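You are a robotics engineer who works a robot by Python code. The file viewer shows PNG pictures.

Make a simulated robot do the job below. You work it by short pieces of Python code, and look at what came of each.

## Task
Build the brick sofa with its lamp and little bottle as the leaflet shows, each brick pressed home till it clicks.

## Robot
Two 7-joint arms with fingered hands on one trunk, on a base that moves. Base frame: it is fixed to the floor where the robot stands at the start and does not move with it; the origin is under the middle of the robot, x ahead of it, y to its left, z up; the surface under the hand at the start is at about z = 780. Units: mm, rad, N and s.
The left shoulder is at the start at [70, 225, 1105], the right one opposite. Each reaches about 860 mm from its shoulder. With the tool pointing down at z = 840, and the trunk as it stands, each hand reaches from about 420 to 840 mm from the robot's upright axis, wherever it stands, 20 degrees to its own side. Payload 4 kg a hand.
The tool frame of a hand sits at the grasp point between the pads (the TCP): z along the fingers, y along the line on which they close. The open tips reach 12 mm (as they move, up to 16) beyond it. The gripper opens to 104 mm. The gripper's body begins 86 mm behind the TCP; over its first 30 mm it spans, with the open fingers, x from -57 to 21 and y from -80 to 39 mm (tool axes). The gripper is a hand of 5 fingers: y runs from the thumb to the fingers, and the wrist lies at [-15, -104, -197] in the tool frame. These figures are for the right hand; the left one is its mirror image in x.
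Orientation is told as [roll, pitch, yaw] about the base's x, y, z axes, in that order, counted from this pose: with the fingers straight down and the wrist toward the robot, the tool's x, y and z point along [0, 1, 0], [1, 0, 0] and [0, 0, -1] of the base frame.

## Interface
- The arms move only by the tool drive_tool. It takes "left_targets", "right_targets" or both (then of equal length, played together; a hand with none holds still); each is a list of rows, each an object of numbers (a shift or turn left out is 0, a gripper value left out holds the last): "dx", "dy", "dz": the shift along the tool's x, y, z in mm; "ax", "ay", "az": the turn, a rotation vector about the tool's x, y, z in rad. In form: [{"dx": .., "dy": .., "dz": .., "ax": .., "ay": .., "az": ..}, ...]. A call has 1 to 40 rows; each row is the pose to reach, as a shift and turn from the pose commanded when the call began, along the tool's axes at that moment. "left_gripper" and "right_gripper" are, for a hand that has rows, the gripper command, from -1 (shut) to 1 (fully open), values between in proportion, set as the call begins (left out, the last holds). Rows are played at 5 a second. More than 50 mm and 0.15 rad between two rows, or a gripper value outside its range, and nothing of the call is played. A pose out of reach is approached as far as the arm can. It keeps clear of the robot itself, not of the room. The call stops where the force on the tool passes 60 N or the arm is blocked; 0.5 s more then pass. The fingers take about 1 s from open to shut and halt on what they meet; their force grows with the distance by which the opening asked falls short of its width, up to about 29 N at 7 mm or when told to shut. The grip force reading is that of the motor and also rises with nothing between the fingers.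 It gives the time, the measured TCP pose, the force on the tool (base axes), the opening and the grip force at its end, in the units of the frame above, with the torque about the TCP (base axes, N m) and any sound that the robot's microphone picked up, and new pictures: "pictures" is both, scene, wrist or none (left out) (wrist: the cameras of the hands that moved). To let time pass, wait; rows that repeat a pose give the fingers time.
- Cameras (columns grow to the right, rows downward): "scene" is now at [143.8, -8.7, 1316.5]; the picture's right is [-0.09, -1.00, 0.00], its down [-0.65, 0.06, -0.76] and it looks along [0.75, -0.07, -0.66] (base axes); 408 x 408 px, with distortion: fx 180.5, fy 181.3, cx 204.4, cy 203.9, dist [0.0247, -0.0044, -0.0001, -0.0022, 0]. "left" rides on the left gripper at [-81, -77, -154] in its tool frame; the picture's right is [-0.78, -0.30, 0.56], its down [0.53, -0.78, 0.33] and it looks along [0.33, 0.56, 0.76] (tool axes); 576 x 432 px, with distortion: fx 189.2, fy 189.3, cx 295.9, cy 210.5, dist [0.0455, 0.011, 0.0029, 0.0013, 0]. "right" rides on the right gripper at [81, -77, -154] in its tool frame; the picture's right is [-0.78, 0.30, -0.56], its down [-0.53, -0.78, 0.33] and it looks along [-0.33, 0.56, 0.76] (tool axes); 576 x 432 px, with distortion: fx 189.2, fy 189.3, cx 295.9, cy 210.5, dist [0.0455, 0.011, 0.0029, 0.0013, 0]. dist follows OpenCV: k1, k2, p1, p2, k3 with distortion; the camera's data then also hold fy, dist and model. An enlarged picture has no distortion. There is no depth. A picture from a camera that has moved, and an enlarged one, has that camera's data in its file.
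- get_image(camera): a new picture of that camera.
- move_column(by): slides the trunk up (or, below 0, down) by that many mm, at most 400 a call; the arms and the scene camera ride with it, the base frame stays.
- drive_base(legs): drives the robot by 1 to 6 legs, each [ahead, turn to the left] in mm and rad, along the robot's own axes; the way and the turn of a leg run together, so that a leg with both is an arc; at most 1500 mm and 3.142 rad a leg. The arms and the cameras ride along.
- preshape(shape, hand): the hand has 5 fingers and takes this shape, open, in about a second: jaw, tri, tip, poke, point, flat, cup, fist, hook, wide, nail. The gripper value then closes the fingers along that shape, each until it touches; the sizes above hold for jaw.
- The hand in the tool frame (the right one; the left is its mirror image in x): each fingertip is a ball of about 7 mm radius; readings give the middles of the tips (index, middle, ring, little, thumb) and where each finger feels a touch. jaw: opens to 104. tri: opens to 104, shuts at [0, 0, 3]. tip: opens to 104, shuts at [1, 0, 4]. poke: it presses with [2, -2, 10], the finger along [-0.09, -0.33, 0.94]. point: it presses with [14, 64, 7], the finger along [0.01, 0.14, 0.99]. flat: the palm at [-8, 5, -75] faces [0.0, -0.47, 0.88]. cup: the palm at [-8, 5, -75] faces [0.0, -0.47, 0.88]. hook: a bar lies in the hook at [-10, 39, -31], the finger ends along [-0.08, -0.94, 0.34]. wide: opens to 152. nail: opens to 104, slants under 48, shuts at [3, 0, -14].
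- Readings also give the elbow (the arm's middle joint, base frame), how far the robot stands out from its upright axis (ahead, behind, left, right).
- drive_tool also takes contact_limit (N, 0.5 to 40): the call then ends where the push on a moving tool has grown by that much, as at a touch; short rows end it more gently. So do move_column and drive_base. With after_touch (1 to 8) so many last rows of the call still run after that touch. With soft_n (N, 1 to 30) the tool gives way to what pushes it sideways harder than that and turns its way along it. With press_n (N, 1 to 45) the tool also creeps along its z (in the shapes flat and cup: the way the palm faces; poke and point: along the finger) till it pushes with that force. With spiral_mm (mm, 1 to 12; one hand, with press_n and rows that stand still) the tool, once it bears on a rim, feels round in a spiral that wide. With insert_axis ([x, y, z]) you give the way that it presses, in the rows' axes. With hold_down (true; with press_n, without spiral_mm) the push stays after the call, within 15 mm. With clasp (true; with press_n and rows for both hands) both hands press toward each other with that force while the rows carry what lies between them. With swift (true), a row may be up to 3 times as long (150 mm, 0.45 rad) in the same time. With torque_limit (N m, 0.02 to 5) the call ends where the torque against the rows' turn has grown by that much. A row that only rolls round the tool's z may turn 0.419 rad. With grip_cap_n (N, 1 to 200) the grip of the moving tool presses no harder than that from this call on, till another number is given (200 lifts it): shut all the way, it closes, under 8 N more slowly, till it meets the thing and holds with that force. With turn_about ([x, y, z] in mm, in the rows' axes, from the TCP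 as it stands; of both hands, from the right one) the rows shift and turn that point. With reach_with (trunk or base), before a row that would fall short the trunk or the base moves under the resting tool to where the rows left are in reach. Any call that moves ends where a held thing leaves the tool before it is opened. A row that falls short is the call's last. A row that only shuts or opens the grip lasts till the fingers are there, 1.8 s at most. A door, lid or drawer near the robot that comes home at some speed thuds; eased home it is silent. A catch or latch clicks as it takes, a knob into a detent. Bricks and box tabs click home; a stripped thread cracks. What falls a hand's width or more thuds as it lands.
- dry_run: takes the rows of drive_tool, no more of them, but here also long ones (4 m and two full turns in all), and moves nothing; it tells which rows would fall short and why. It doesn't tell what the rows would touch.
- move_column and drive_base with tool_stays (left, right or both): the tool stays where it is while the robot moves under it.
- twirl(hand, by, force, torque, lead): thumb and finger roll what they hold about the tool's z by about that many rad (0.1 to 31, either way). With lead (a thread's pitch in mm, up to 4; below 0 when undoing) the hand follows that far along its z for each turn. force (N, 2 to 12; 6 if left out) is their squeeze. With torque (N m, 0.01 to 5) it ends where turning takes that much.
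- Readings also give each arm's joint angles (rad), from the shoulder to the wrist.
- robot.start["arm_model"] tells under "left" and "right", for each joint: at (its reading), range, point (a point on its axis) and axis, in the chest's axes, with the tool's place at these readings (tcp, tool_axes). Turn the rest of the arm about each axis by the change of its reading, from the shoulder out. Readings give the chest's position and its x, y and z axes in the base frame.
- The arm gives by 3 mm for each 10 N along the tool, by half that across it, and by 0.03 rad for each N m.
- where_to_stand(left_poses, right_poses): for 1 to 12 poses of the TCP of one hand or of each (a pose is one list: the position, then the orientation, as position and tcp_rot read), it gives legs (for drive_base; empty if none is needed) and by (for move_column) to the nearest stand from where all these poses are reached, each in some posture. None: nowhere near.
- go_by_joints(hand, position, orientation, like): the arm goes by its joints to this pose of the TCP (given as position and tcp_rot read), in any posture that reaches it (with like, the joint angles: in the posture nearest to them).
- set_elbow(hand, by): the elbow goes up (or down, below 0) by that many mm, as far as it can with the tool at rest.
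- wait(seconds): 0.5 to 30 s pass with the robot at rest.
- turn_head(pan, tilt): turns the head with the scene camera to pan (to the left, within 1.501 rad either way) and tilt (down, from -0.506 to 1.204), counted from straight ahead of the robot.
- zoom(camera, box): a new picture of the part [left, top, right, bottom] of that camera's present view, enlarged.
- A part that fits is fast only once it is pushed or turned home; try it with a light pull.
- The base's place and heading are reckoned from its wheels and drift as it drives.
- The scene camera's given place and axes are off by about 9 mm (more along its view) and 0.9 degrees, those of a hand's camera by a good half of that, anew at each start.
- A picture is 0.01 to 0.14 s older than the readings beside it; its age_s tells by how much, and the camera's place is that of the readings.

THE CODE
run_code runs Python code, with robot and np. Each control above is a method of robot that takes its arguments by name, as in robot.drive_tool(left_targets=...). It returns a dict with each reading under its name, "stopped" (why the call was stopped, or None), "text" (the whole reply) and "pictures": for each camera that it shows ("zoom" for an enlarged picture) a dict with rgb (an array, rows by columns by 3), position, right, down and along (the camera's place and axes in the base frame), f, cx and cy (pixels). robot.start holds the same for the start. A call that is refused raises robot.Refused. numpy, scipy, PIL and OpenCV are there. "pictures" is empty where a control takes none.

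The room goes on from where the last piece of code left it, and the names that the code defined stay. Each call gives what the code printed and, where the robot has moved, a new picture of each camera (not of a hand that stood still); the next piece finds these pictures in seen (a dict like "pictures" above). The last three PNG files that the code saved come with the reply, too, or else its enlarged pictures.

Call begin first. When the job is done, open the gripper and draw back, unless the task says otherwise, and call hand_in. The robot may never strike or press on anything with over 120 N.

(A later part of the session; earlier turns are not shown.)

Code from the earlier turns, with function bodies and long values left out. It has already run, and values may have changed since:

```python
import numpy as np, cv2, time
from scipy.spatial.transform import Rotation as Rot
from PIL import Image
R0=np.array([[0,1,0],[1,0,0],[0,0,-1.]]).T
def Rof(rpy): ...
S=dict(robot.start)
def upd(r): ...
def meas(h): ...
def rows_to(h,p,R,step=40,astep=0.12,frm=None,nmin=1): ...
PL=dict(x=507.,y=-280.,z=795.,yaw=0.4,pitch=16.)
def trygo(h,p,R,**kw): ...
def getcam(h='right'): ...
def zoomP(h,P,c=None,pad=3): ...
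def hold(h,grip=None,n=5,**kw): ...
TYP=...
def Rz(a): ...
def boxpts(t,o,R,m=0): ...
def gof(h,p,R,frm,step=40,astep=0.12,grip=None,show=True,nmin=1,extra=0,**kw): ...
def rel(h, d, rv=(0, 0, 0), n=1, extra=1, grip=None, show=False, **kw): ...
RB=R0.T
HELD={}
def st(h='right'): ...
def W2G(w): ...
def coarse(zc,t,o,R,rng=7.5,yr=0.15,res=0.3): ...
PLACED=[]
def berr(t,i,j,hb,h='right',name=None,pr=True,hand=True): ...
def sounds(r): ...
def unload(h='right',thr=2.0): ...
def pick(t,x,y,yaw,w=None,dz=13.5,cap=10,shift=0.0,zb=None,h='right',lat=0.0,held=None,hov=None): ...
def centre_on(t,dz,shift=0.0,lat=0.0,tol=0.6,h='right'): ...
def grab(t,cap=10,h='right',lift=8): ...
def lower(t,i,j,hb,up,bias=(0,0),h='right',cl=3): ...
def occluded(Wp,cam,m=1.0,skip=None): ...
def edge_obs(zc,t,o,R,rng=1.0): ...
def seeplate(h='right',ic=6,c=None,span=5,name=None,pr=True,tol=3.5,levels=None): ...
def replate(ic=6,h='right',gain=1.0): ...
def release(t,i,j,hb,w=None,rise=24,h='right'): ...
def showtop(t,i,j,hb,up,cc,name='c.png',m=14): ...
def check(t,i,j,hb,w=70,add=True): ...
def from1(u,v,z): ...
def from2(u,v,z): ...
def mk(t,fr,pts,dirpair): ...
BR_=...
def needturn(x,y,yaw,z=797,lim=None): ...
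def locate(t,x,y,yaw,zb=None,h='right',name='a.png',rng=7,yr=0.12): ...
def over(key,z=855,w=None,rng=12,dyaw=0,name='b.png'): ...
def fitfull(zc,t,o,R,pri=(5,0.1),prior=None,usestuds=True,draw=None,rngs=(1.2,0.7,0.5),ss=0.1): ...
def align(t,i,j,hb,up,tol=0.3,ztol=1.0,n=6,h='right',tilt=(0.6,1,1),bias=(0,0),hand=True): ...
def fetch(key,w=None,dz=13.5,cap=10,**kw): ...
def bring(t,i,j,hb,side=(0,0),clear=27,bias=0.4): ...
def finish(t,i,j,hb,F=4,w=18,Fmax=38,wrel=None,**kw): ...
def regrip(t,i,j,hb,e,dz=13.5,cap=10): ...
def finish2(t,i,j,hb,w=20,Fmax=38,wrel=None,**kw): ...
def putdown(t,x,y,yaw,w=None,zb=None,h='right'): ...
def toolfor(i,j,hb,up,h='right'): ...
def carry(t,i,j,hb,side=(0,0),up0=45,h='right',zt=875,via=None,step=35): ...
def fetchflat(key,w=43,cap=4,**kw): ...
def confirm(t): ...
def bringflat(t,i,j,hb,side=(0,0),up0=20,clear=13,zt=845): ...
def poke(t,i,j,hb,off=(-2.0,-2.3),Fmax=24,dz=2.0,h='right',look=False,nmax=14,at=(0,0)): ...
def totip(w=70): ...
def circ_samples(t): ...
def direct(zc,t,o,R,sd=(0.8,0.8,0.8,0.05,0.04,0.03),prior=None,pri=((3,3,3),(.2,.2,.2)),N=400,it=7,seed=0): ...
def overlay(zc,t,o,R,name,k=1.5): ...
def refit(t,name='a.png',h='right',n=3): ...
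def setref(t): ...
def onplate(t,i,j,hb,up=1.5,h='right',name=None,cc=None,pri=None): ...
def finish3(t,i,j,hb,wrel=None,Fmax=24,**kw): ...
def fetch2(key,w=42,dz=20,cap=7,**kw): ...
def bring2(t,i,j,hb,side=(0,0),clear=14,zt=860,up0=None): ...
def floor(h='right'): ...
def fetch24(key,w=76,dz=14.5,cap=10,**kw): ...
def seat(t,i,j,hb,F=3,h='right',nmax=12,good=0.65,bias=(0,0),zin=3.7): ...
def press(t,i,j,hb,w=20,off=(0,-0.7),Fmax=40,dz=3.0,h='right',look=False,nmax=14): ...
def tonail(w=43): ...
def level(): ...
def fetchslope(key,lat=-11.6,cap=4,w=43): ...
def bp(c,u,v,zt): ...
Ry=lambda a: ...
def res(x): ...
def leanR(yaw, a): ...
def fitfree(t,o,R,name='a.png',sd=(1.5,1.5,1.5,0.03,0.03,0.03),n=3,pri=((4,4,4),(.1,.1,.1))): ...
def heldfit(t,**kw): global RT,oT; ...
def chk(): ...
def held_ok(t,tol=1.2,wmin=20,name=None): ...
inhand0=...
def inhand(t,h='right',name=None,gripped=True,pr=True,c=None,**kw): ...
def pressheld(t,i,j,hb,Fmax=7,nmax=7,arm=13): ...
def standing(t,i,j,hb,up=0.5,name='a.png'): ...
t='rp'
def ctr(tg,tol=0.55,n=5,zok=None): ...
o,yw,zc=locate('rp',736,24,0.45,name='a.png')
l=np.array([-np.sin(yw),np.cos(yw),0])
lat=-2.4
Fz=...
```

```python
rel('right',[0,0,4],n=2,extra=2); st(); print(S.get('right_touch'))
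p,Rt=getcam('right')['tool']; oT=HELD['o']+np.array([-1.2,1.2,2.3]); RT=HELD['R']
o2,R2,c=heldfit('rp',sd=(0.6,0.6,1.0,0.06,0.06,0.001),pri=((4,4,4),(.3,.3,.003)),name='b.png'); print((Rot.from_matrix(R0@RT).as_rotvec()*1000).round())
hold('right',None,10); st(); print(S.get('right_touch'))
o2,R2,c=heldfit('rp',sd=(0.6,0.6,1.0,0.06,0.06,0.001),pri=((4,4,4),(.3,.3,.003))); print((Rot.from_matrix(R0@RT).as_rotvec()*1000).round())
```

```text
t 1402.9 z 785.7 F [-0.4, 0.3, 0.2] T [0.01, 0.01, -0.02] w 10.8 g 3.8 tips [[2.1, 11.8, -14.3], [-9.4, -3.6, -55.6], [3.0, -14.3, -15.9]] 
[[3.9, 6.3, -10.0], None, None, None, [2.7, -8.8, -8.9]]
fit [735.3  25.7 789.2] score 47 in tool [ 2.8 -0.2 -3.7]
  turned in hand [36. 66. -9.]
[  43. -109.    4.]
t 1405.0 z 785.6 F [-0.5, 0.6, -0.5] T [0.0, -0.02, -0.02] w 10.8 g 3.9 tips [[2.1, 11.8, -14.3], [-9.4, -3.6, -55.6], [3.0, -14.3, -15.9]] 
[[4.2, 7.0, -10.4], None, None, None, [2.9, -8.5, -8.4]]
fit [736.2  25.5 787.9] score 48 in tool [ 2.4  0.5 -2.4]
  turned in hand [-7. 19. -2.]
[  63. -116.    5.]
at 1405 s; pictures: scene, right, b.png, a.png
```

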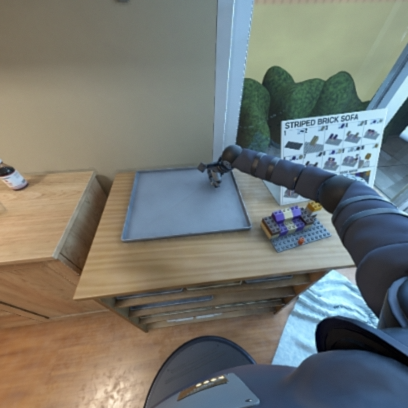

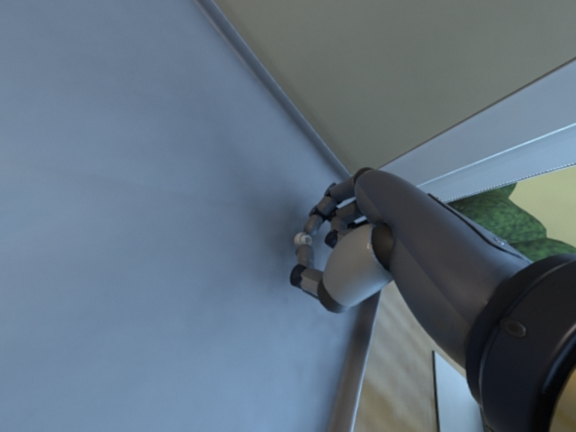

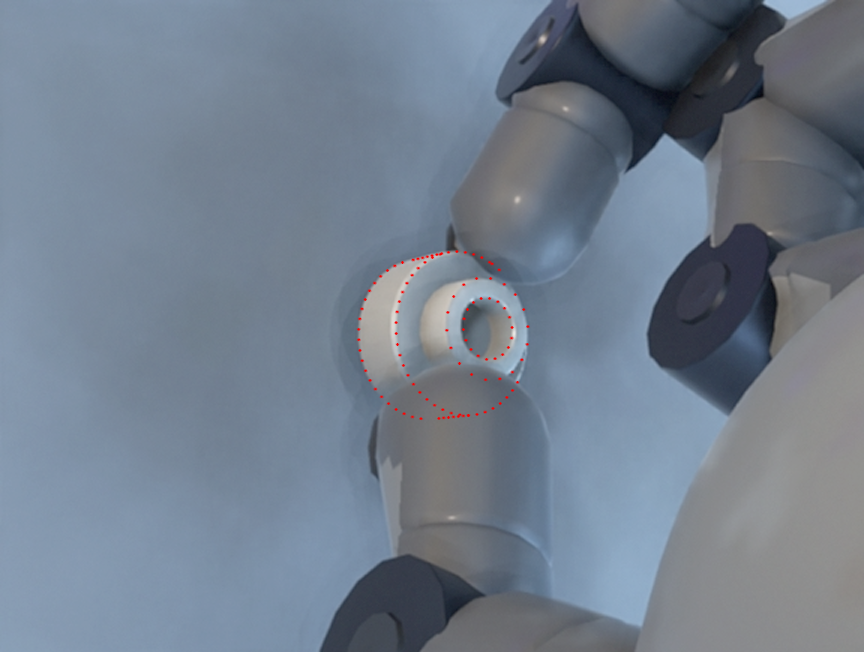

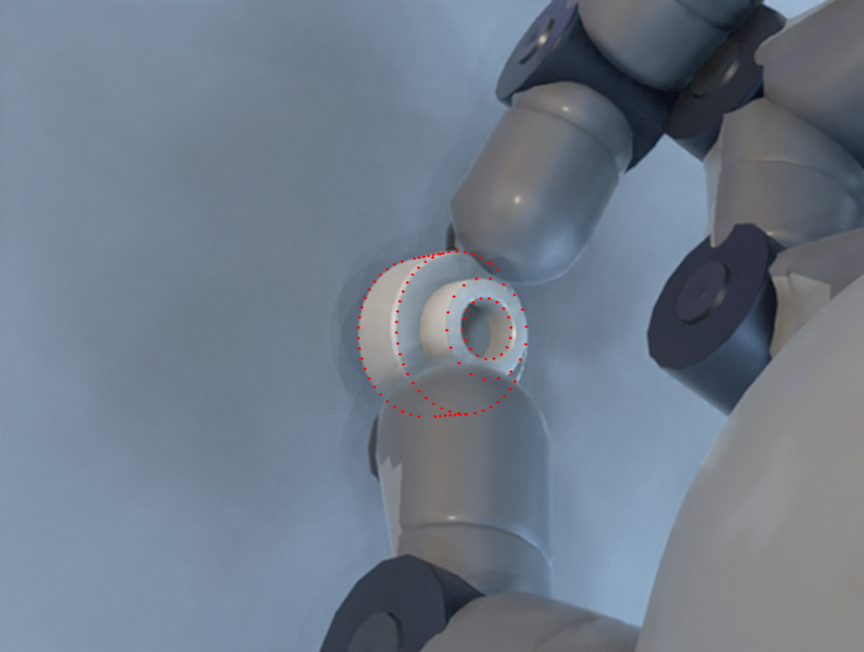

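```python
def axisR(ax,yaw):
    v=np.cross([0,0,1.],ax); return Rot.from_rotvec(v/max(np.linalg.norm(v),1e-9)*np.arccos(np.clip(ax[2],-1,1))).as_matrix()@Rz(yaw)
def inhand(t,h='right',name=None,gripped=True,pr=True,c=None,**kw):
    if t not in('rb','rp') or 'zfix' not in HELD: return inhand0(t,h,name,gripped,pr,c,**kw)
    c=c or getcam(h); p,Rt=c['tool']; o=p+Rt@HELD['o']; R=Rt@HELD['R']; zc=zoomP(h,boxpts(t,o,R,9),c)
    o,R=coarse(zc,t,o,R,rng=2.1,yr=0)
    o,R,sc=max([direct(zc,t,o,R,sd=(0.5,0.5,0.3,0.04,0.04,0.001),N=700,it=9,pri=((2,2,0.25),(0.12,0.12,0.002)),seed=s) for s in range(2)],key=lambda r:r[2])
    if name: overlay(zc,t,o,R,name)
    ot=Rt.T@(o-p); ray=Rt.T@(c['position']-o-R[:,2]*TYP[t]['H']*0.7); ot=ot+ray*(HELD['zfix']-ot[2])/ray[2]
    ax=R0@Rt.T@R[:,2]; HELD.update(o=ot,R=R0.T@axisR(ax,HELD.get('yaw',0)),t=t)
    if pr: print('in hand',R0@HELD['o'],'axis',(ax[:2]*1000).round(),'score %.0f'%sc,'zbot %.1f'%(p+Rt@ot)[2])
    return zc
HELD.update(o=np.array([2.9,-0.2,-3.7]),R=RT,zfix=-3.7,yaw=0.6); inhand(t); inhand(t)
rel('right',[0,0,5],n=2,extra=0)
trygo('right',[650,10,791],Rof([0,0,0.3]),step=9,astep=0.05,show=False); hold('right',None,1); held_ok(t,wmin=6)
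trygo('right',[560,-10,791],Rof([0,0,0.2]),step=9,astep=0.05,show=False); hold('right',None,1); held_ok(t,wmin=6,name='a.png'); st(); print(S.get('right_touch'))
pt,Rt_=toolfor(5,0,19.2,10); print(pt,Rot.from_matrix(Rt_@R0.T).as_rotvec()); print(robot.dry_run(right_targets=rows_to('right',pt-[0,0,10],Rt_,150,0.4))['text'])
```

```text
in hand [0.02 2.84 3.7 ] axis [-135.  -43.] score 46 zbot 789.1
in hand [-0.02  2.84  3.7 ] axis [-136.  -45.] score 45 zbot 789.1
in hand [-0.47  2.87  3.7 ] axis [-157.  -76.] score 46 zbot 795.5
in hand [-0.57  3.43  3.7 ] axis [-167.  -73.] score 44 zbot 793.9
t 1411.5 z 790.3 F [-0.9, 0.5, 0.7] T [0.01, 0.01, 0.04] w 10.9 g 4.0 tips [[3.4, 11.0, -13.4], [-9.4, -3.6, -55.6], [3.0, -15.1, -15.0]] 
[[4.4, 6.8, -8.4], None, None, None, [4.0, -10.1, -7.6]]
[ 462.21 -271.56  812.03] [-0.05  0.18 -0.24]
every row is in reach
right fingertips at the last pose, as now bent (base frame): [[477.0, -269.0, 813.0], [468.0, -277.0, 857.0], [464.0, -292.0, 865.0], [460.0, -303.0, 871.0], [452.0, -264.0, 819.0]]
at 1412 s; pictures: scene, right, a.png
```

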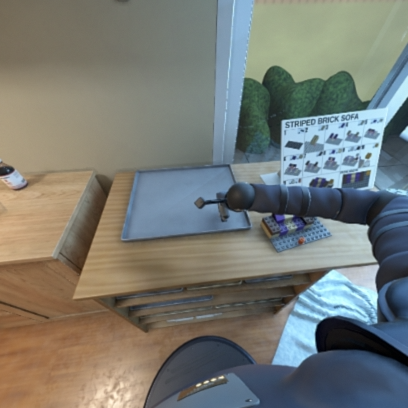

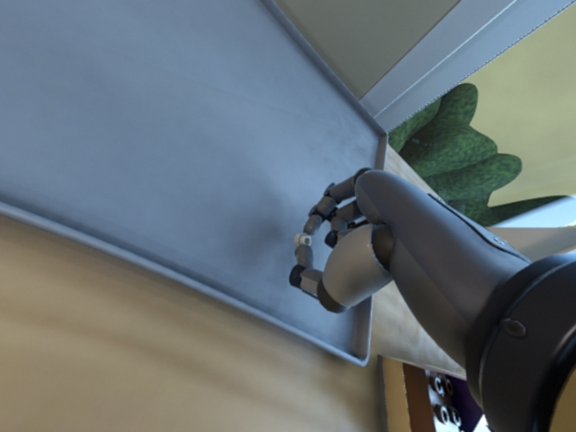

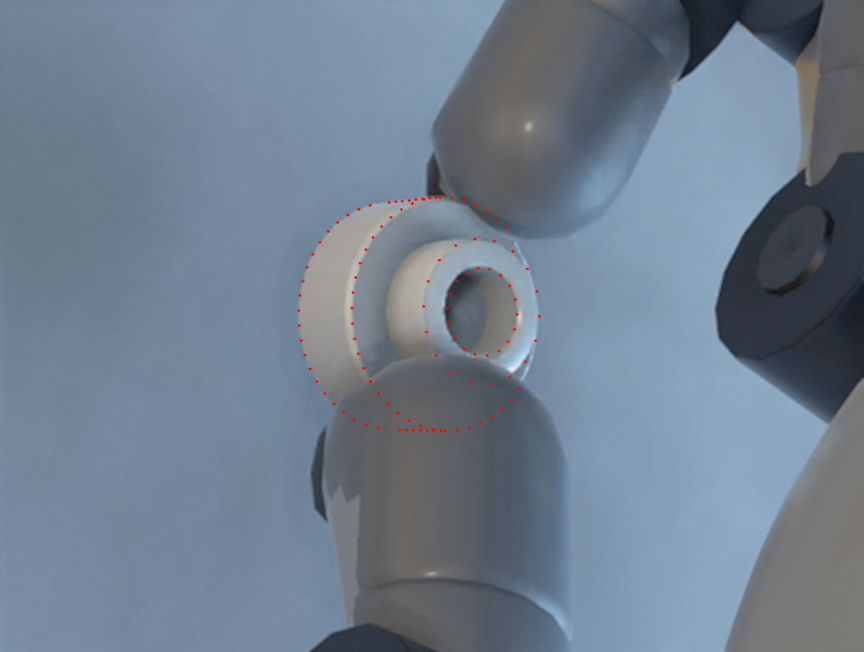

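```python
def snap(name):
    z=robot.zoom(camera='right',box=[283,218,327,262]); im=Image.fromarray(z['pictures']['zoom']['rgb']); return im
ims=[snap(0)]
hold('right',None,15); st(); print(S.get('right_touch')); inhand(t); ims.append(snap(0))
rel('right',[0,40,0],n=4,extra=0); rel('right',[0,-40,0],n=4,extra=2); st(); print(S.get('right_touch')); inhand(t); ims.append(snap(0))
Image.fromarray(np.hstack([np.array(i_) for i_ in ims])).save('a.png')
```

```text
t 1414.6 z 790.3 F [0.2, -0.5, -0.4] T [0.0, -0.03, 0.03] w 10.9 g 3.8 tips [[3.4, 11.0, -13.4], [-9.4, -3.6, -55.6], [3.0, -15.1, -15.0]] 
[[4.6, 6.0, -9.4], None, None, None, [3.2, -9.7, -7.9]]
in hand [-0.53  3.45  3.7 ] axis [-181.  -80.] score 44 zbot 793.9
t 1417.1 z 788.8 F [0.2, 0.6, 0.2] T [-0.01, -0.01, 0.0] w 10.2 g 4.5 tips [[3.1, 11.6, -14.7], [-9.4, -3.6, -55.6], [1.8, -13.4, -15.4]] 
[[4.2, 5.7, -9.4], None, None, None, [3.1, -10.4, -7.4]]
in hand [-0.77  3.02  3.7 ] axis [-177.  -78.] score 44 zbot 792.3
at 1417 s; pictures: scene, a.png
```

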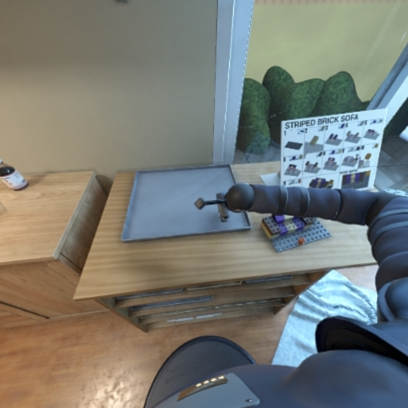

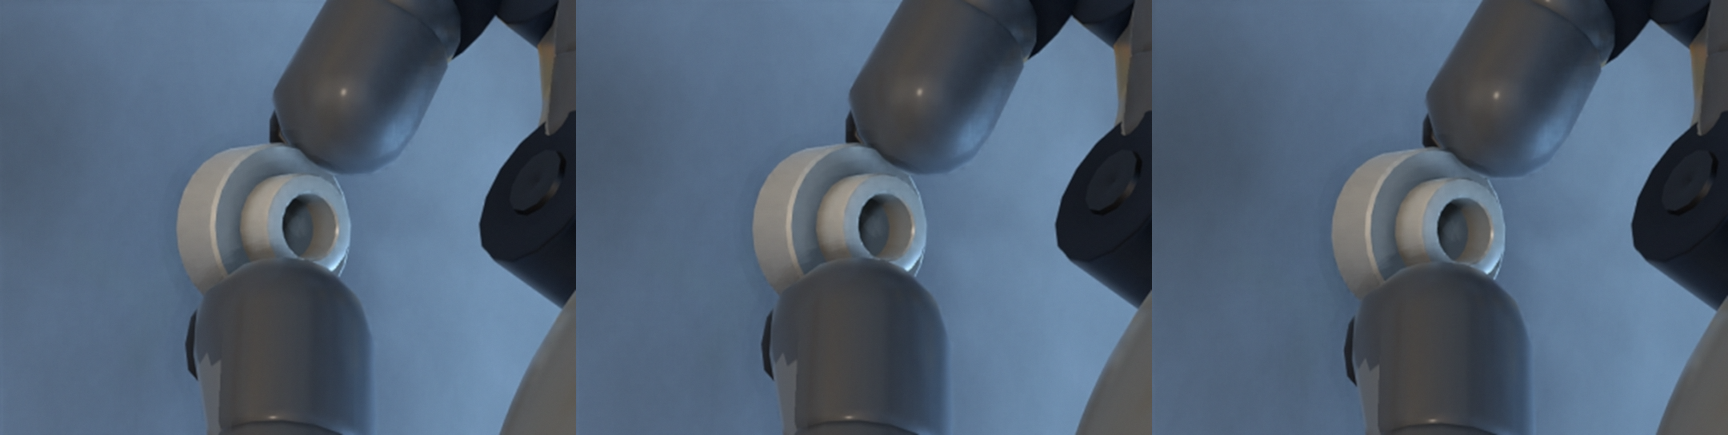

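```python
t,i,j,hb='rp',5,0,19.2
pt,Rt_=toolfor(i,j,hb,30); print(pt)
assert trygo('right',[545,-25,815],Rof([0,0,0.15]),step=9,astep=0.05,show=False)
assert trygo('right',[470,-120,836],Rof([0,0,0.0]),step=11,astep=0.05,show=False); assert not S['stopped'] and S['right_width']>6
assert trygo('right',[452,-215,836],Rof([0,0,-0.12]),step=11,astep=0.05,show=False); assert not S['stopped'] and S['right_width']>6
assert trygo('right',pt,Rt_,step=9,astep=0.05,show=False); hold('right',None,2); st(); print(S['right_joint angles'])
held_ok(t,tol=1.5,wmin=6,name='a.png'); replate(5); e,rv,cc=berr(t,i,j,hb,name='b.png')
```

```text
[ 462.46 -271.23  831.98]
SKIP [ 470 -120  836] right hand would fall short: row 1 (row 1: joint 4 at its end (1 is at the shoulder); short by 5.0 mm and 0.0 rad; the last pose is in reach with the trunk moved by 50.0 
Traceback (most recent call last):
  File "code177", line 4, in <module>
    assert trygo('right',[470,-120,836],Rof([0,0,0.0]),step=11,astep=0.05,show=False); assert not S['stopped'] and S['right_width']>6
           ~~~~~^^^^^^^^^^^^^^^^^^^^^^^^^^^^^^^^^^^^^^^^^^^^^^^^^^^^^^^^^^^^^^^^^^^^^
AssertionError
at 1418 s; pictures: scene, right
```

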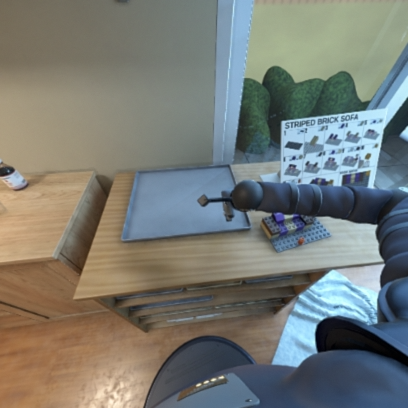

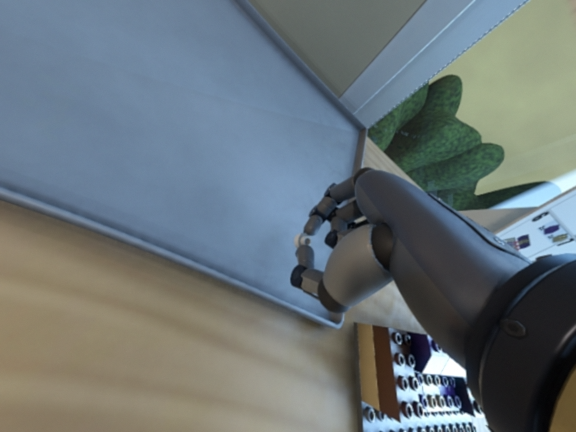

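```python
W=[([480,-110,838],Rz(0.35)@Rt_),([458,-205,838],Rz(0.15)@Rt_),(pt,Rt_)]
for p_,R_ in W: print(robot.dry_run(right_targets=rows_to('right',p_,R_,150,0.4))['text'][:120])
for p_,R_ in W:
    assert trygo('right',p_,R_,step=11,astep=0.05,show=False); assert not S['stopped'] and S['right_width']>6
hold('right',None,2); st(); print(S['right_joint angles'])
held_ok(t,tol=1.5,wmin=6,name='a.png'); replate(5); e,rv,cc=berr(t,i,j,hb,name='b.png')
```

```text
every row is in reach
right fingertips at the last pose, as now bent (base frame): [[492.0, -105.0, 849.0], [486.0, -114
every row is in reach
right fingertips at the last pose, as now bent (base frame): [[471.0, -203.0, 849.0], [463.0, -211
every row is in reach
right fingertips at the last pose, as now bent (base frame): [[476.0, -271.0, 843.0], [467.0, -278
t 1425.1 z 831.1 F [-0.4, 0.0, -0.4] T [-0.02, 0.03, -0.01] w 10.1 g 4.2 tips [[3.1, 11.6, -14.7], [-9.4, -3.6, -55.6], [1.8, -13.4, -15.4]] 
[0.85, 1.827, -1.285, 2.416, 0.85, -1.164, 1.491]
in hand [-0.81  3.    3.7 ] axis [-162.  -76.] score 43 zbot 834.7
plate now 513.0 -265.1 yaw 0.3548 (dz 0.1, n 53)
in hand [-0.9   3.05  3.7 ] axis [-160.  -77.] score 43 zbot 834.7
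plate: n 53 med 0.051 tool corr [-0.01  0.08 -0.05] [-1.29 -0.39  0.05]
  brick-target (fwd,left,up) [-0.95 -0.75 29.1 ] mrad [ 7.6 17.4  1.7] | tool [ 461.28 -271.09  831.06]
at 1425 s; pictures: scene, right, a.png, b.png
```

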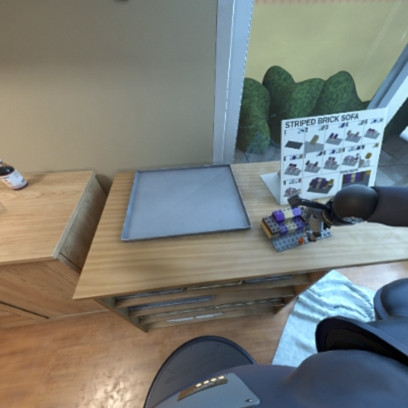

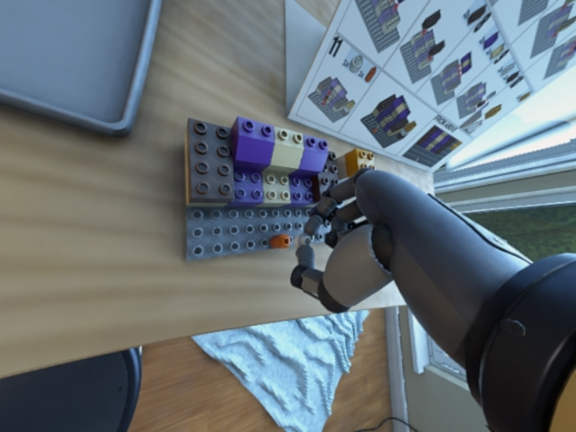

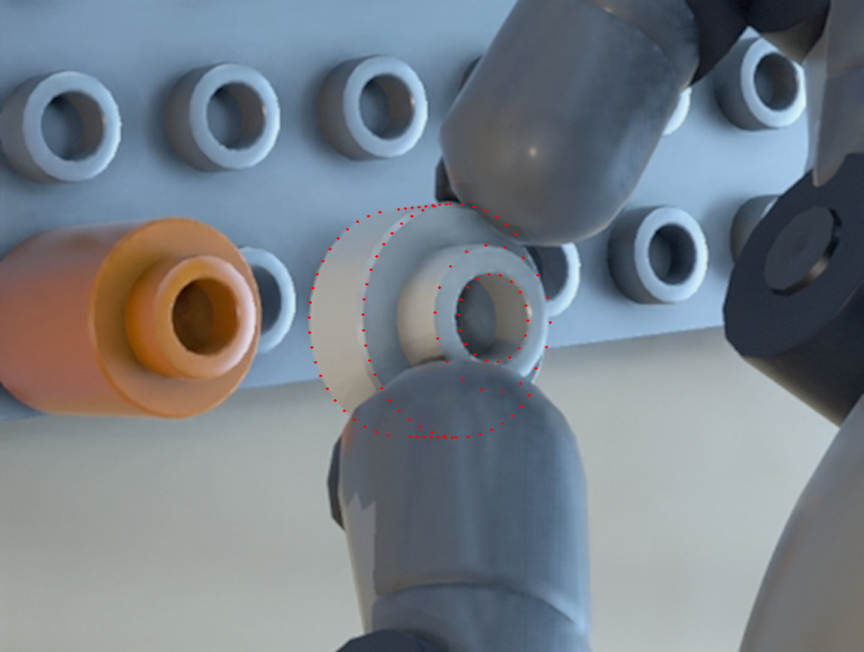

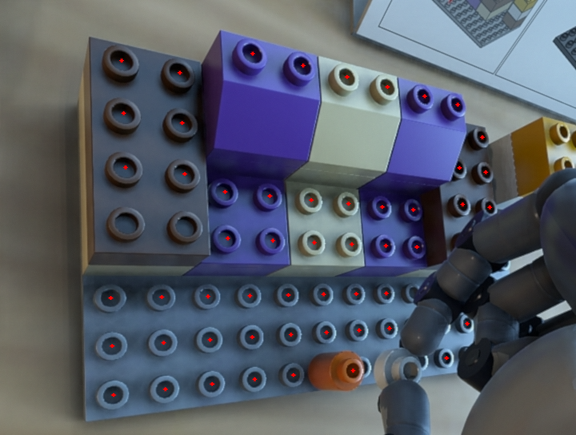

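```python
align(t,i,j,hb,17,tol=0.9,ztol=1.5,hand=True,tilt=(0.3,0.3,0),n=1)
lower(t,i,j,hb,8.0,cl=1.5)
e,rv,cc=align(t,i,j,hb,6.0,tol=0.45,n=4,tilt=(0.3,0.3,0)); st(); print(S.get('right_touch'))
e,rv,cc=berr(t,i,j,hb,name='b.png')
z=robot.zoom(camera='scene',box=[286,222,322,258]); im=Image.fromarray(z['pictures']['zoom']['rgb']); im.resize((816,816),Image.LANCZOS).save('c.png')
```

```text
brick-target (fwd,left,up) [-0.96 -0.75 29.1 ] mrad [ 7.3 18.2  1.8] | tool [ 461.28 -271.09  831.06]
  brick-target (fwd,left,up) [ 0.26  0.3  17.62] mrad [ 5.5 20.1  2.3] | tool [ 462.   -269.68  819.59]
  brick-target (fwd,left,up) [ 0.23  0.33 17.62] mrad [ 8.3 22.9  2. ] | tool [ 462.   -269.68  819.59]
t 1427.0 z 808.3 F [-1.0, 0.7, -0.1] T [-0.03, 0.0, -0.04] w 10.1 g 4.1 tips [[3.1, 11.6, -14.7], [-9.4, -3.6, -55.6], [2.8, -14.0, -15.4]] 
  brick-target (fwd,left,up) [0.88 0.33 6.65] mrad [40.2 70.1 -0.7] | tool [ 462.45 -270.02  808.67]
  brick-target (fwd,left,up) [0.4  0.5  7.03] mrad [21.6 40.4  0.7] | tool [ 461.84 -270.02  809.07]
  brick-target (fwd,left,up) [0.48 0.3  6.72] mrad [11.8 34.7  0.4] | tool [ 462.01 -270.23  808.78]
  brick-target (fwd,left,up) [-0.06 -0.45  4.81] mrad [ 3.2 27.8  2.5] | tool [ 462.12 -270.71  806.76]
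  brick-target (fwd,left,up) [ 0.33 -0.68  6.68] mrad [-2.5 37.2  2.4] | tool [ 462.65 -270.67  808.61]
t 1429.9 z 809.6 F [-1.0, -0.7, -0.2] T [0.05, 0.01, 0.04] w 9.8 g 4.0 tips [[3.1, 11.6, -14.7], [-9.4, -3.6, -55.6], [2.8, -14.0, -15.4]] 
[[4.3, 5.8, -8.8], None, None, None, [3.6, -8.5, -7.8]]
in hand [-0.7   3.24  3.7 ] axis [-132.  -62.] score 42 zbot 812.7
plate: n 49 med 0.082 tool corr [ 0.18  0.09 -0.52] [-1.2  -0.69 -1.88]
  brick-target (fwd,left,up) [ 0.57 -0.73  6.63] mrad [-6.5 -2.3  2.4] | tool [ 462.65 -270.67  808.6 ]
at 1430 s; pictures: scene, right, a.png, b.png, c.png
```

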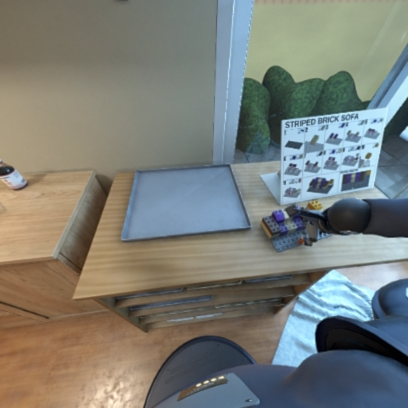

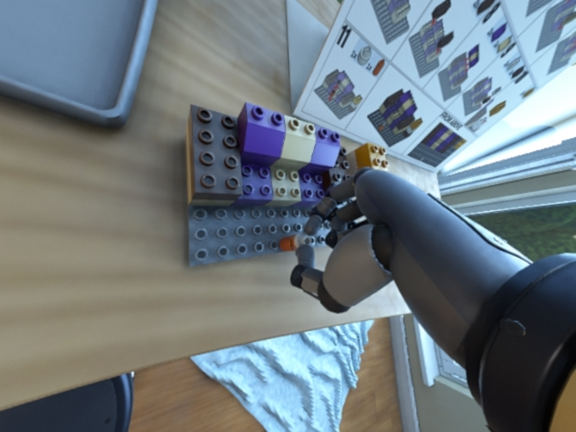

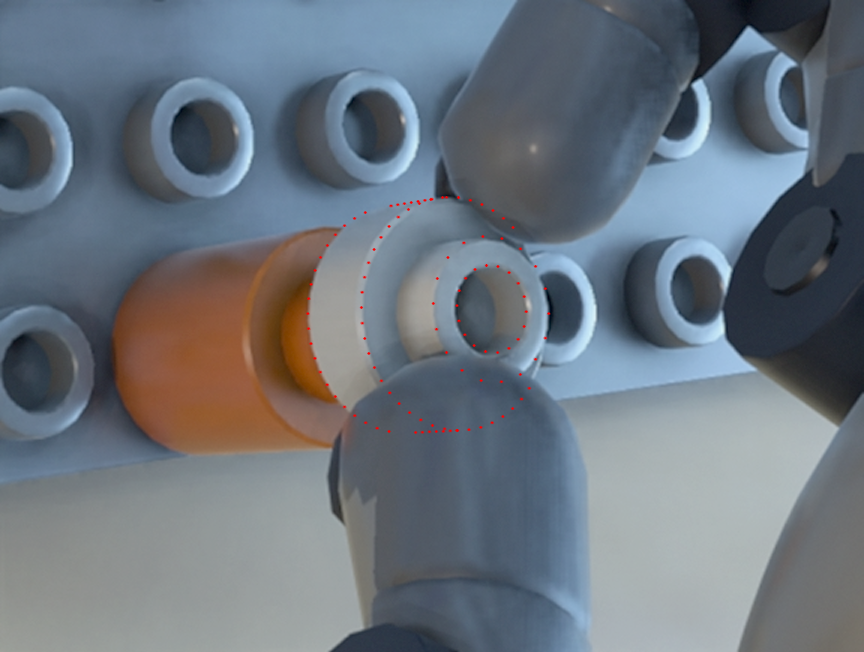

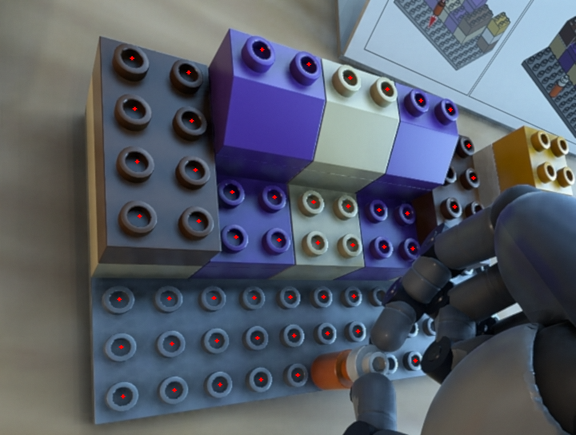

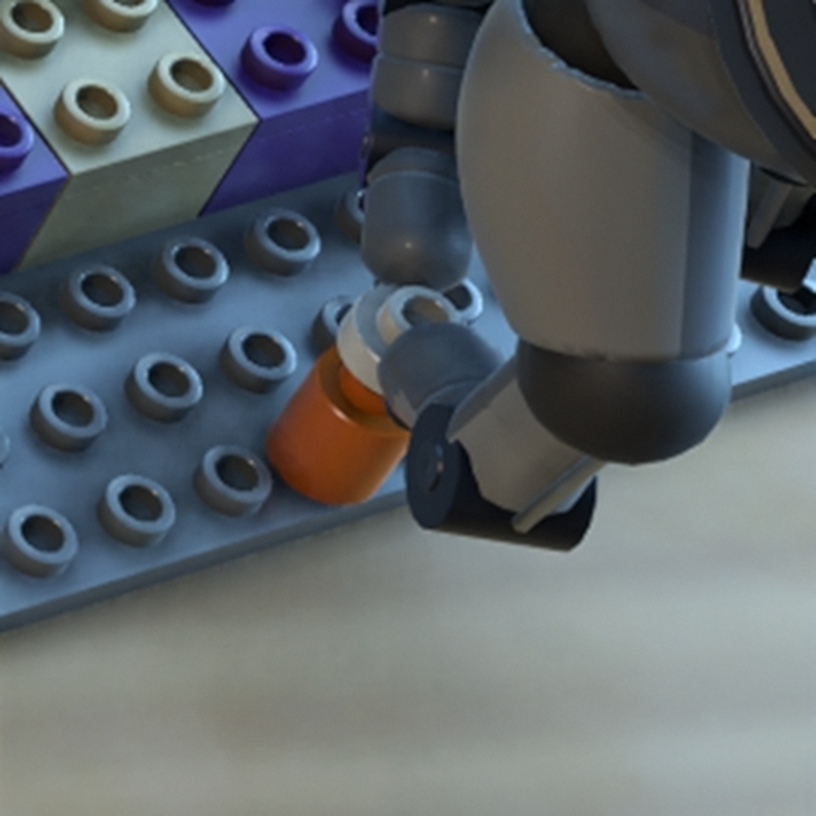

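```python
for k in range(10):
    Rp=Rz(PL['yaw']); err=e[:2]; big=np.abs(err).max()>0.5
    d=Rp@np.r_[-err*0.75,0]; d[2]=(-0.9 if (not big or e[2]>5.6) else (0 if e[2]>4.4 else 0.3))
    r=rel('right',d,extra=2); Fm=np.array(S['right_mean force']); s_=sounds(r); print('  F',Fm,end='')
    e,rv,cc=berr(t,i,j,hb,pr=False)
    if Fm[2]>0.9 or s_ or e[2]<2: break
inhand(t,name='a.png'); print(S.get('right_touch'))
z=robot.zoom(camera='scene',box=[286,222,322,258]); im=Image.fromarray(z['pictures']['zoom']['rgb']); im.resize((816,816),Image.LANCZOS).save('c.png')
```

```text
F [-0.23  0.32  0.08]  brick-target (fwd,left,up) [-0.5  -0.48  6.49] mrad [-9.2 21.4  2.3] | tool [ 461.76 -270.79  808.44]
  F [0.46 0.09 0.01]  brick-target (fwd,left,up) [-0.49 -0.57  5.37] mrad [-9.8 18.8  2.7] | tool [ 461.77 -270.86  807.32]
  F [ 0.1   0.29 -0.11]  brick-target (fwd,left,up) [-0.19  0.45  5.32] mrad [-10.5  20.3   2.8] | tool [ 461.71 -269.78  807.26]
  F [ 0.38 -0.03  0.12]  brick-target (fwd,left,up) [-0.02  0.45  3.63] mrad [-5.  20.5  2.5] | tool [ 461.9  -269.78  805.57]
  F [ 0.29 -0.4   0.89]  brick-target (fwd,left,up) [-0.19 -0.06  2.84] mrad [-68.9  50.7   9. ] | tool [ 461.94 -270.03  804.77]
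  F [ 0.38 -0.54  2.6 ]  brick-target (fwd,left,up) [-0.19 -0.22  2.54] mrad [-80.4  48.5   9.9] | tool [ 461.96 -270.01  804.47]
in hand [-0.78  2.77  3.7 ] axis [-132.   28.] score 44 zbot 807.8
[[3.0, 6.1, -7.1], None, None, None, [2.4, -9.4, -7.9]]
at 1434 s; pictures: scene, right, a.png, c.png
```

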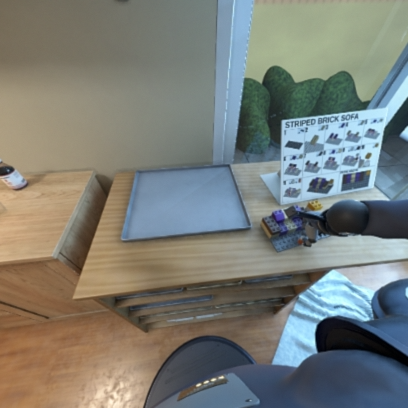

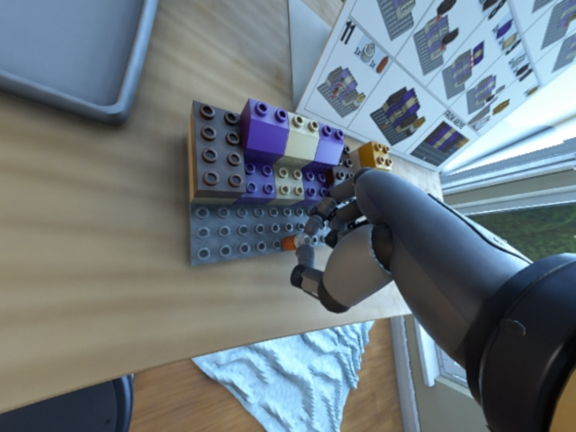

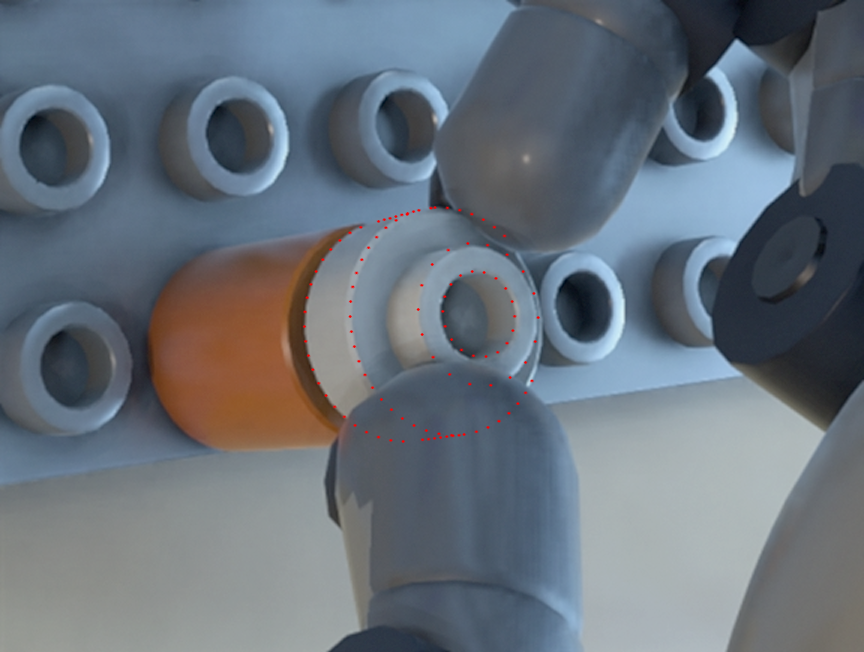

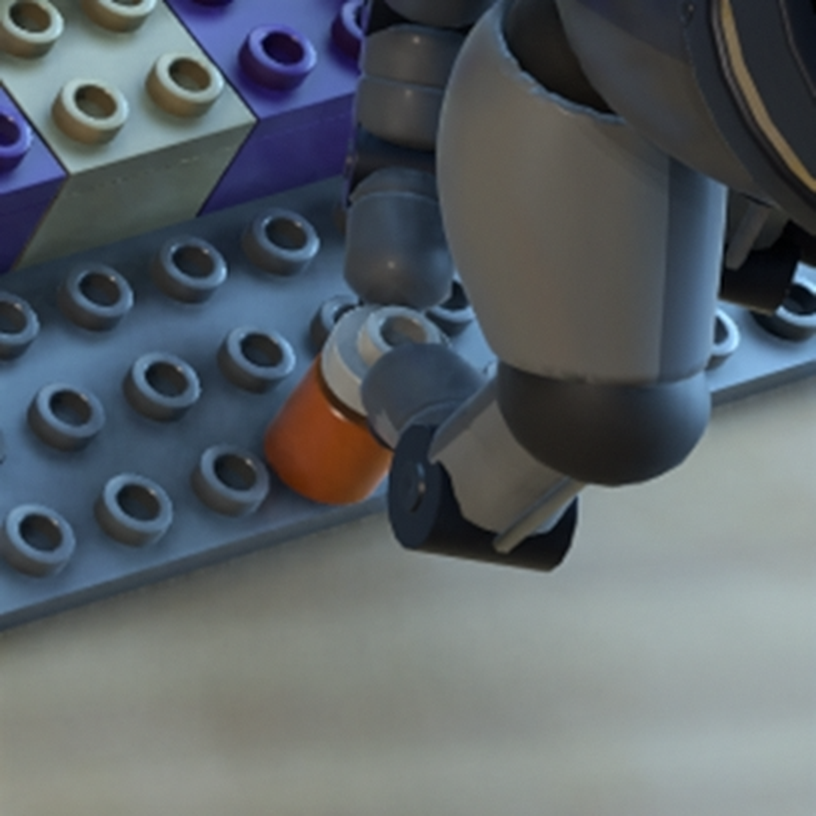

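```python
ck=False
for k in range(8):
    Rp=Rz(PL['yaw']); d=Rp@np.array([-rv[1]*4,rv[0]*4,0]); d[2]=-0.9
    r=rel('right',d,extra=2); ck=bool(sounds(r)); Fm=np.array(S['right_mean force']); print('  F',Fm,S['right_width'],S['stopped'] or '',end='')
    e,rv,cc=berr(t,i,j,hb,pr=False)
    if ck or Fm[2]>7.5 or np.abs(rv[:2]).max()>0.17: break
inhand(t,name='a.png'); print(ck,S.get('right_touch'))
z=robot.zoom(camera='scene',box=[286,222,322,258]); im=Image.fromarray(z['pictures']['zoom']['rgb']); im.resize((816,816),Image.LANCZOS).save('c.png')
```

```text
F [-0.12  0.6   2.46] 9.9   brick-target (fwd,left,up) [-0.21 -0.38  2.28] mrad [-54.3  19.3   8.1] | tool [ 461.9  -270.33  804.23]
  F [0.05 1.19 1.89] 9.9   brick-target (fwd,left,up) [-0.2  -0.35  2.19] mrad [-43.   15.    6.8] | tool [ 461.91 -270.46  804.14]
  F [-1.64  0.31  3.6 ] 10.2   brick-target (fwd,left,up) [-0.2  -0.33  1.44] mrad [-25.3   2.6   4.4] | tool [ 462.03 -270.44  803.38]
  F [-0.4   0.1   3.43] 10.2   brick-target (fwd,left,up) [-0.63 -0.52 -0.41] mrad [-20.4  38.4   3.6] | tool [ 461.98 -270.6   801.48]
  F [-0.25  1.3   4.35] 10.4   brick-target (fwd,left,up) [-0.54 -1.1  -0.66] mrad [-36.8  -1.1   5. ] | tool [ 461.85 -270.81  801.28]
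  F [-0.64  1.93  4.54] 10.4   brick-target (fwd,left,up) [-0.54 -1.08 -0.75] mrad [-25.5   5.    4.1] | tool [ 461.83 -270.86  801.2 ]
  F [-0.9   1.71  6.93] 10.5   brick-target (fwd,left,up) [-0.21 -1.27 -1.2 ] mrad [-12.   -7.    3.7] | tool [ 461.71 -270.89  800.81]
   SOUND: ['heard: click']
  F [-0.77  0.96  7.02] 10.9   brick-target (fwd,left,up) [-0.19 -1.62 -1.5 ] mrad [-38.   14.3   4.8] | tool [ 461.56 -270.74  800.53]
in hand [-0.19  2.73  3.7 ] axis [-102.  -55.] score 29 zbot 804.6
True [[4.2, 6.6, -8.5], None, None, None, [3.8, -9.6, -9.4]]
at 1440 s; pictures: scene, right, a.png, c.png
```

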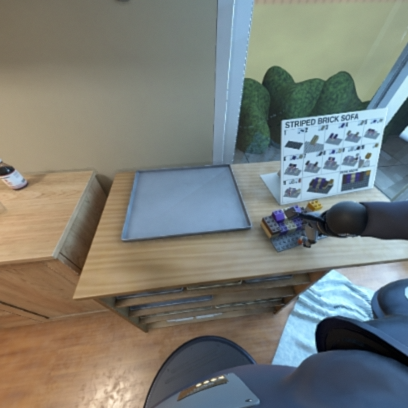

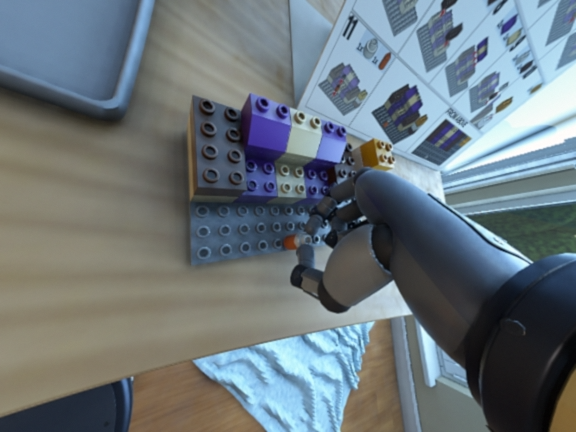

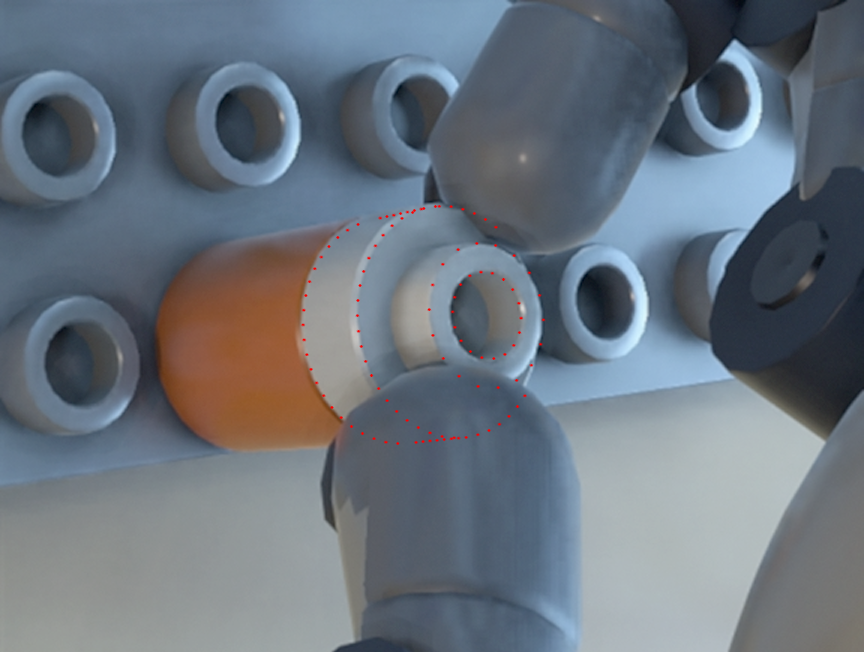

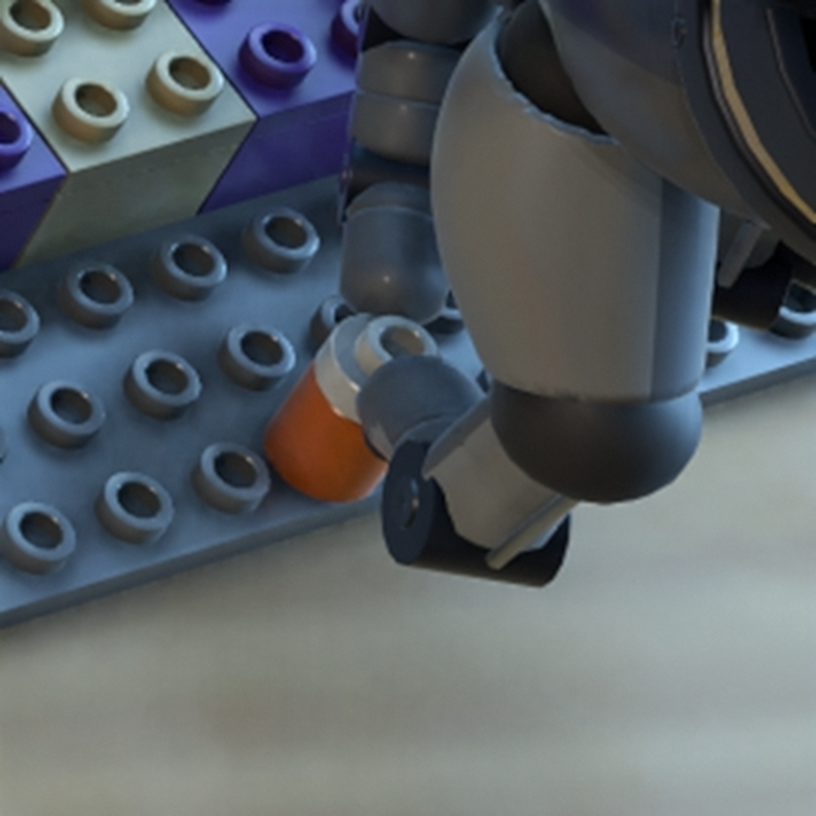

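```python
r=rel('right',[0,0,1.3],extra=2); sounds(r); st()
r=hold('right',W2G(27),3); sounds(r); st()
r=rel('right',[0,0,45],n=4,extra=2); sounds(r); st()
replate(5); up,rv,cc=standing('rp',5,0,19.2,0,name='a.png'); PLACED.append(('rp',5,0,19.2)); print(len(PLACED))
```

```text
t 1440.4 z 800.6 F [-0.6, 0.5, 4.6] T [0.05, 0.02, 0.03] w 10.8 g 4.4 tips [[2.6, 12.7, -14.6], [-9.4, -3.6, -55.6], [2.0, -14.1, -15.2]] 
t 1442.7 z 800.5 F [-0.2, 0.6, 0.7] T [-0.02, -0.03, -0.03] w 26.5 g 0.1 tips [[1.7, 21.1, -13.0], [-8.5, -4.1, -47.6], [2.1, -21.2, -14.6]] 
t 1444.1 z 843.8 F [-0.7, 0.7, 0.8] T [0.0, 0.03, -0.01] w 26.5 g 0.1 tips [[1.7, 21.1, -13.0], [-8.5, -4.1, -47.6], [2.1, -21.2, -14.6]] 
plate now 513.7 -265.0 yaw 0.3560 (dz 0.1, n 57)
  on plate (fwd,left,up) [-0.22 -0.21 -0.85] mrad [23.9 11.5 -1.8] score 52
     height if centred -0.48 tool [-1.86 -4.51 38.94]
21
at 1444 s; pictures: scene, right, a.png
```

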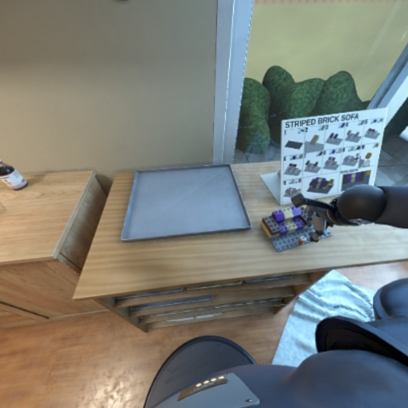

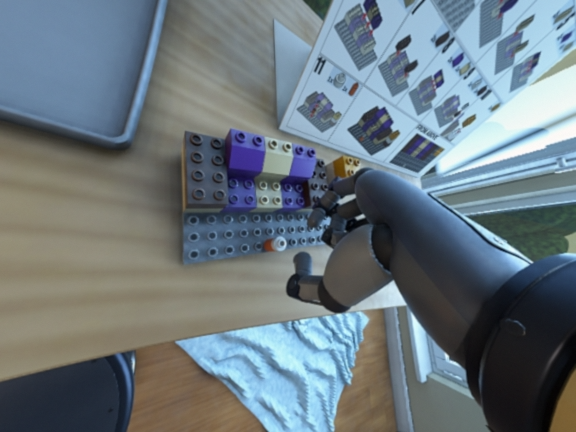

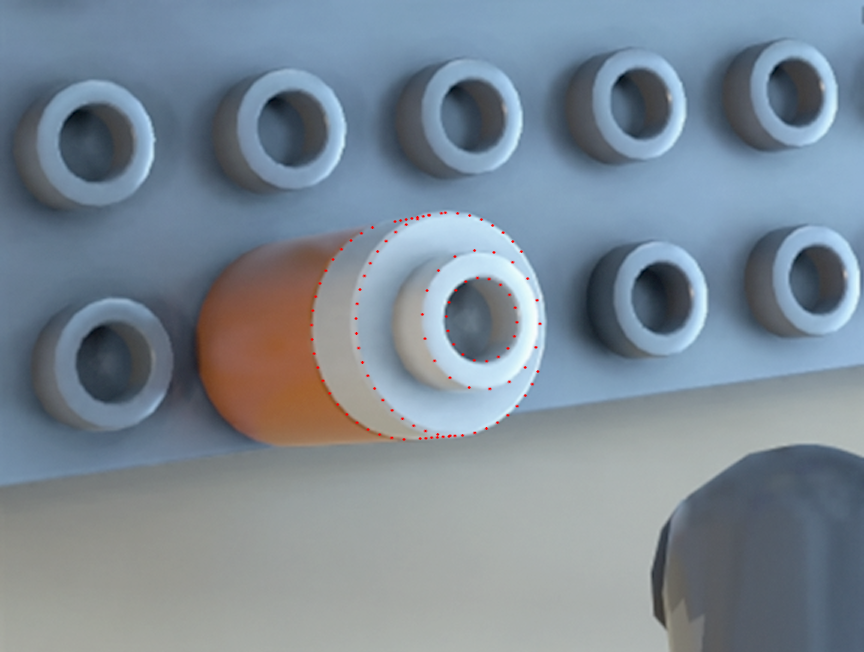

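```python
p,_=meas('right'); rel('right',[0,0,890-p[2]],n=2,extra=0)
trygo('right',[440,-470,885],Rof([0,0,0.1]),step=30,show=False)
upd(robot.preshape(shape='jaw',hand='right')); hold('right',1,4,grip_cap_n=200); st()
z=robot.zoom(camera='scene',box=[256,186,336,266]); im=Image.fromarray(z['pictures']['zoom']['rgb']); im.resize((1100,1100),Image.LANCZOS).save('a.png')
z=robot.zoom(camera='right',box=[0,0,280,210]); im=Image.fromarray(z['pictures']['zoom']['rgb']); im.resize((im.width*2,im.height*2),Image.LANCZOS).save('b.png')
z=robot.zoom(camera='scene',box=[300,160,376,206]); im=Image.fromarray(z['pictures']['zoom']['rgb']); im.resize((1000,1000),Image.LANCZOS).save('c.png')
```

```text
t 1449.6 z 885.9 F [0.0, -0.4, 1.4] T [-0.02, -0.01, 0.0] w 96.0 g 0.0 tips [[6.1, 58.7, 1.5], [-11.6, 59.6, 4.6], [0.5, -58.9, 1.6]]
at 1451 s; pictures: scene, right, a.png, b.png, c.png
```

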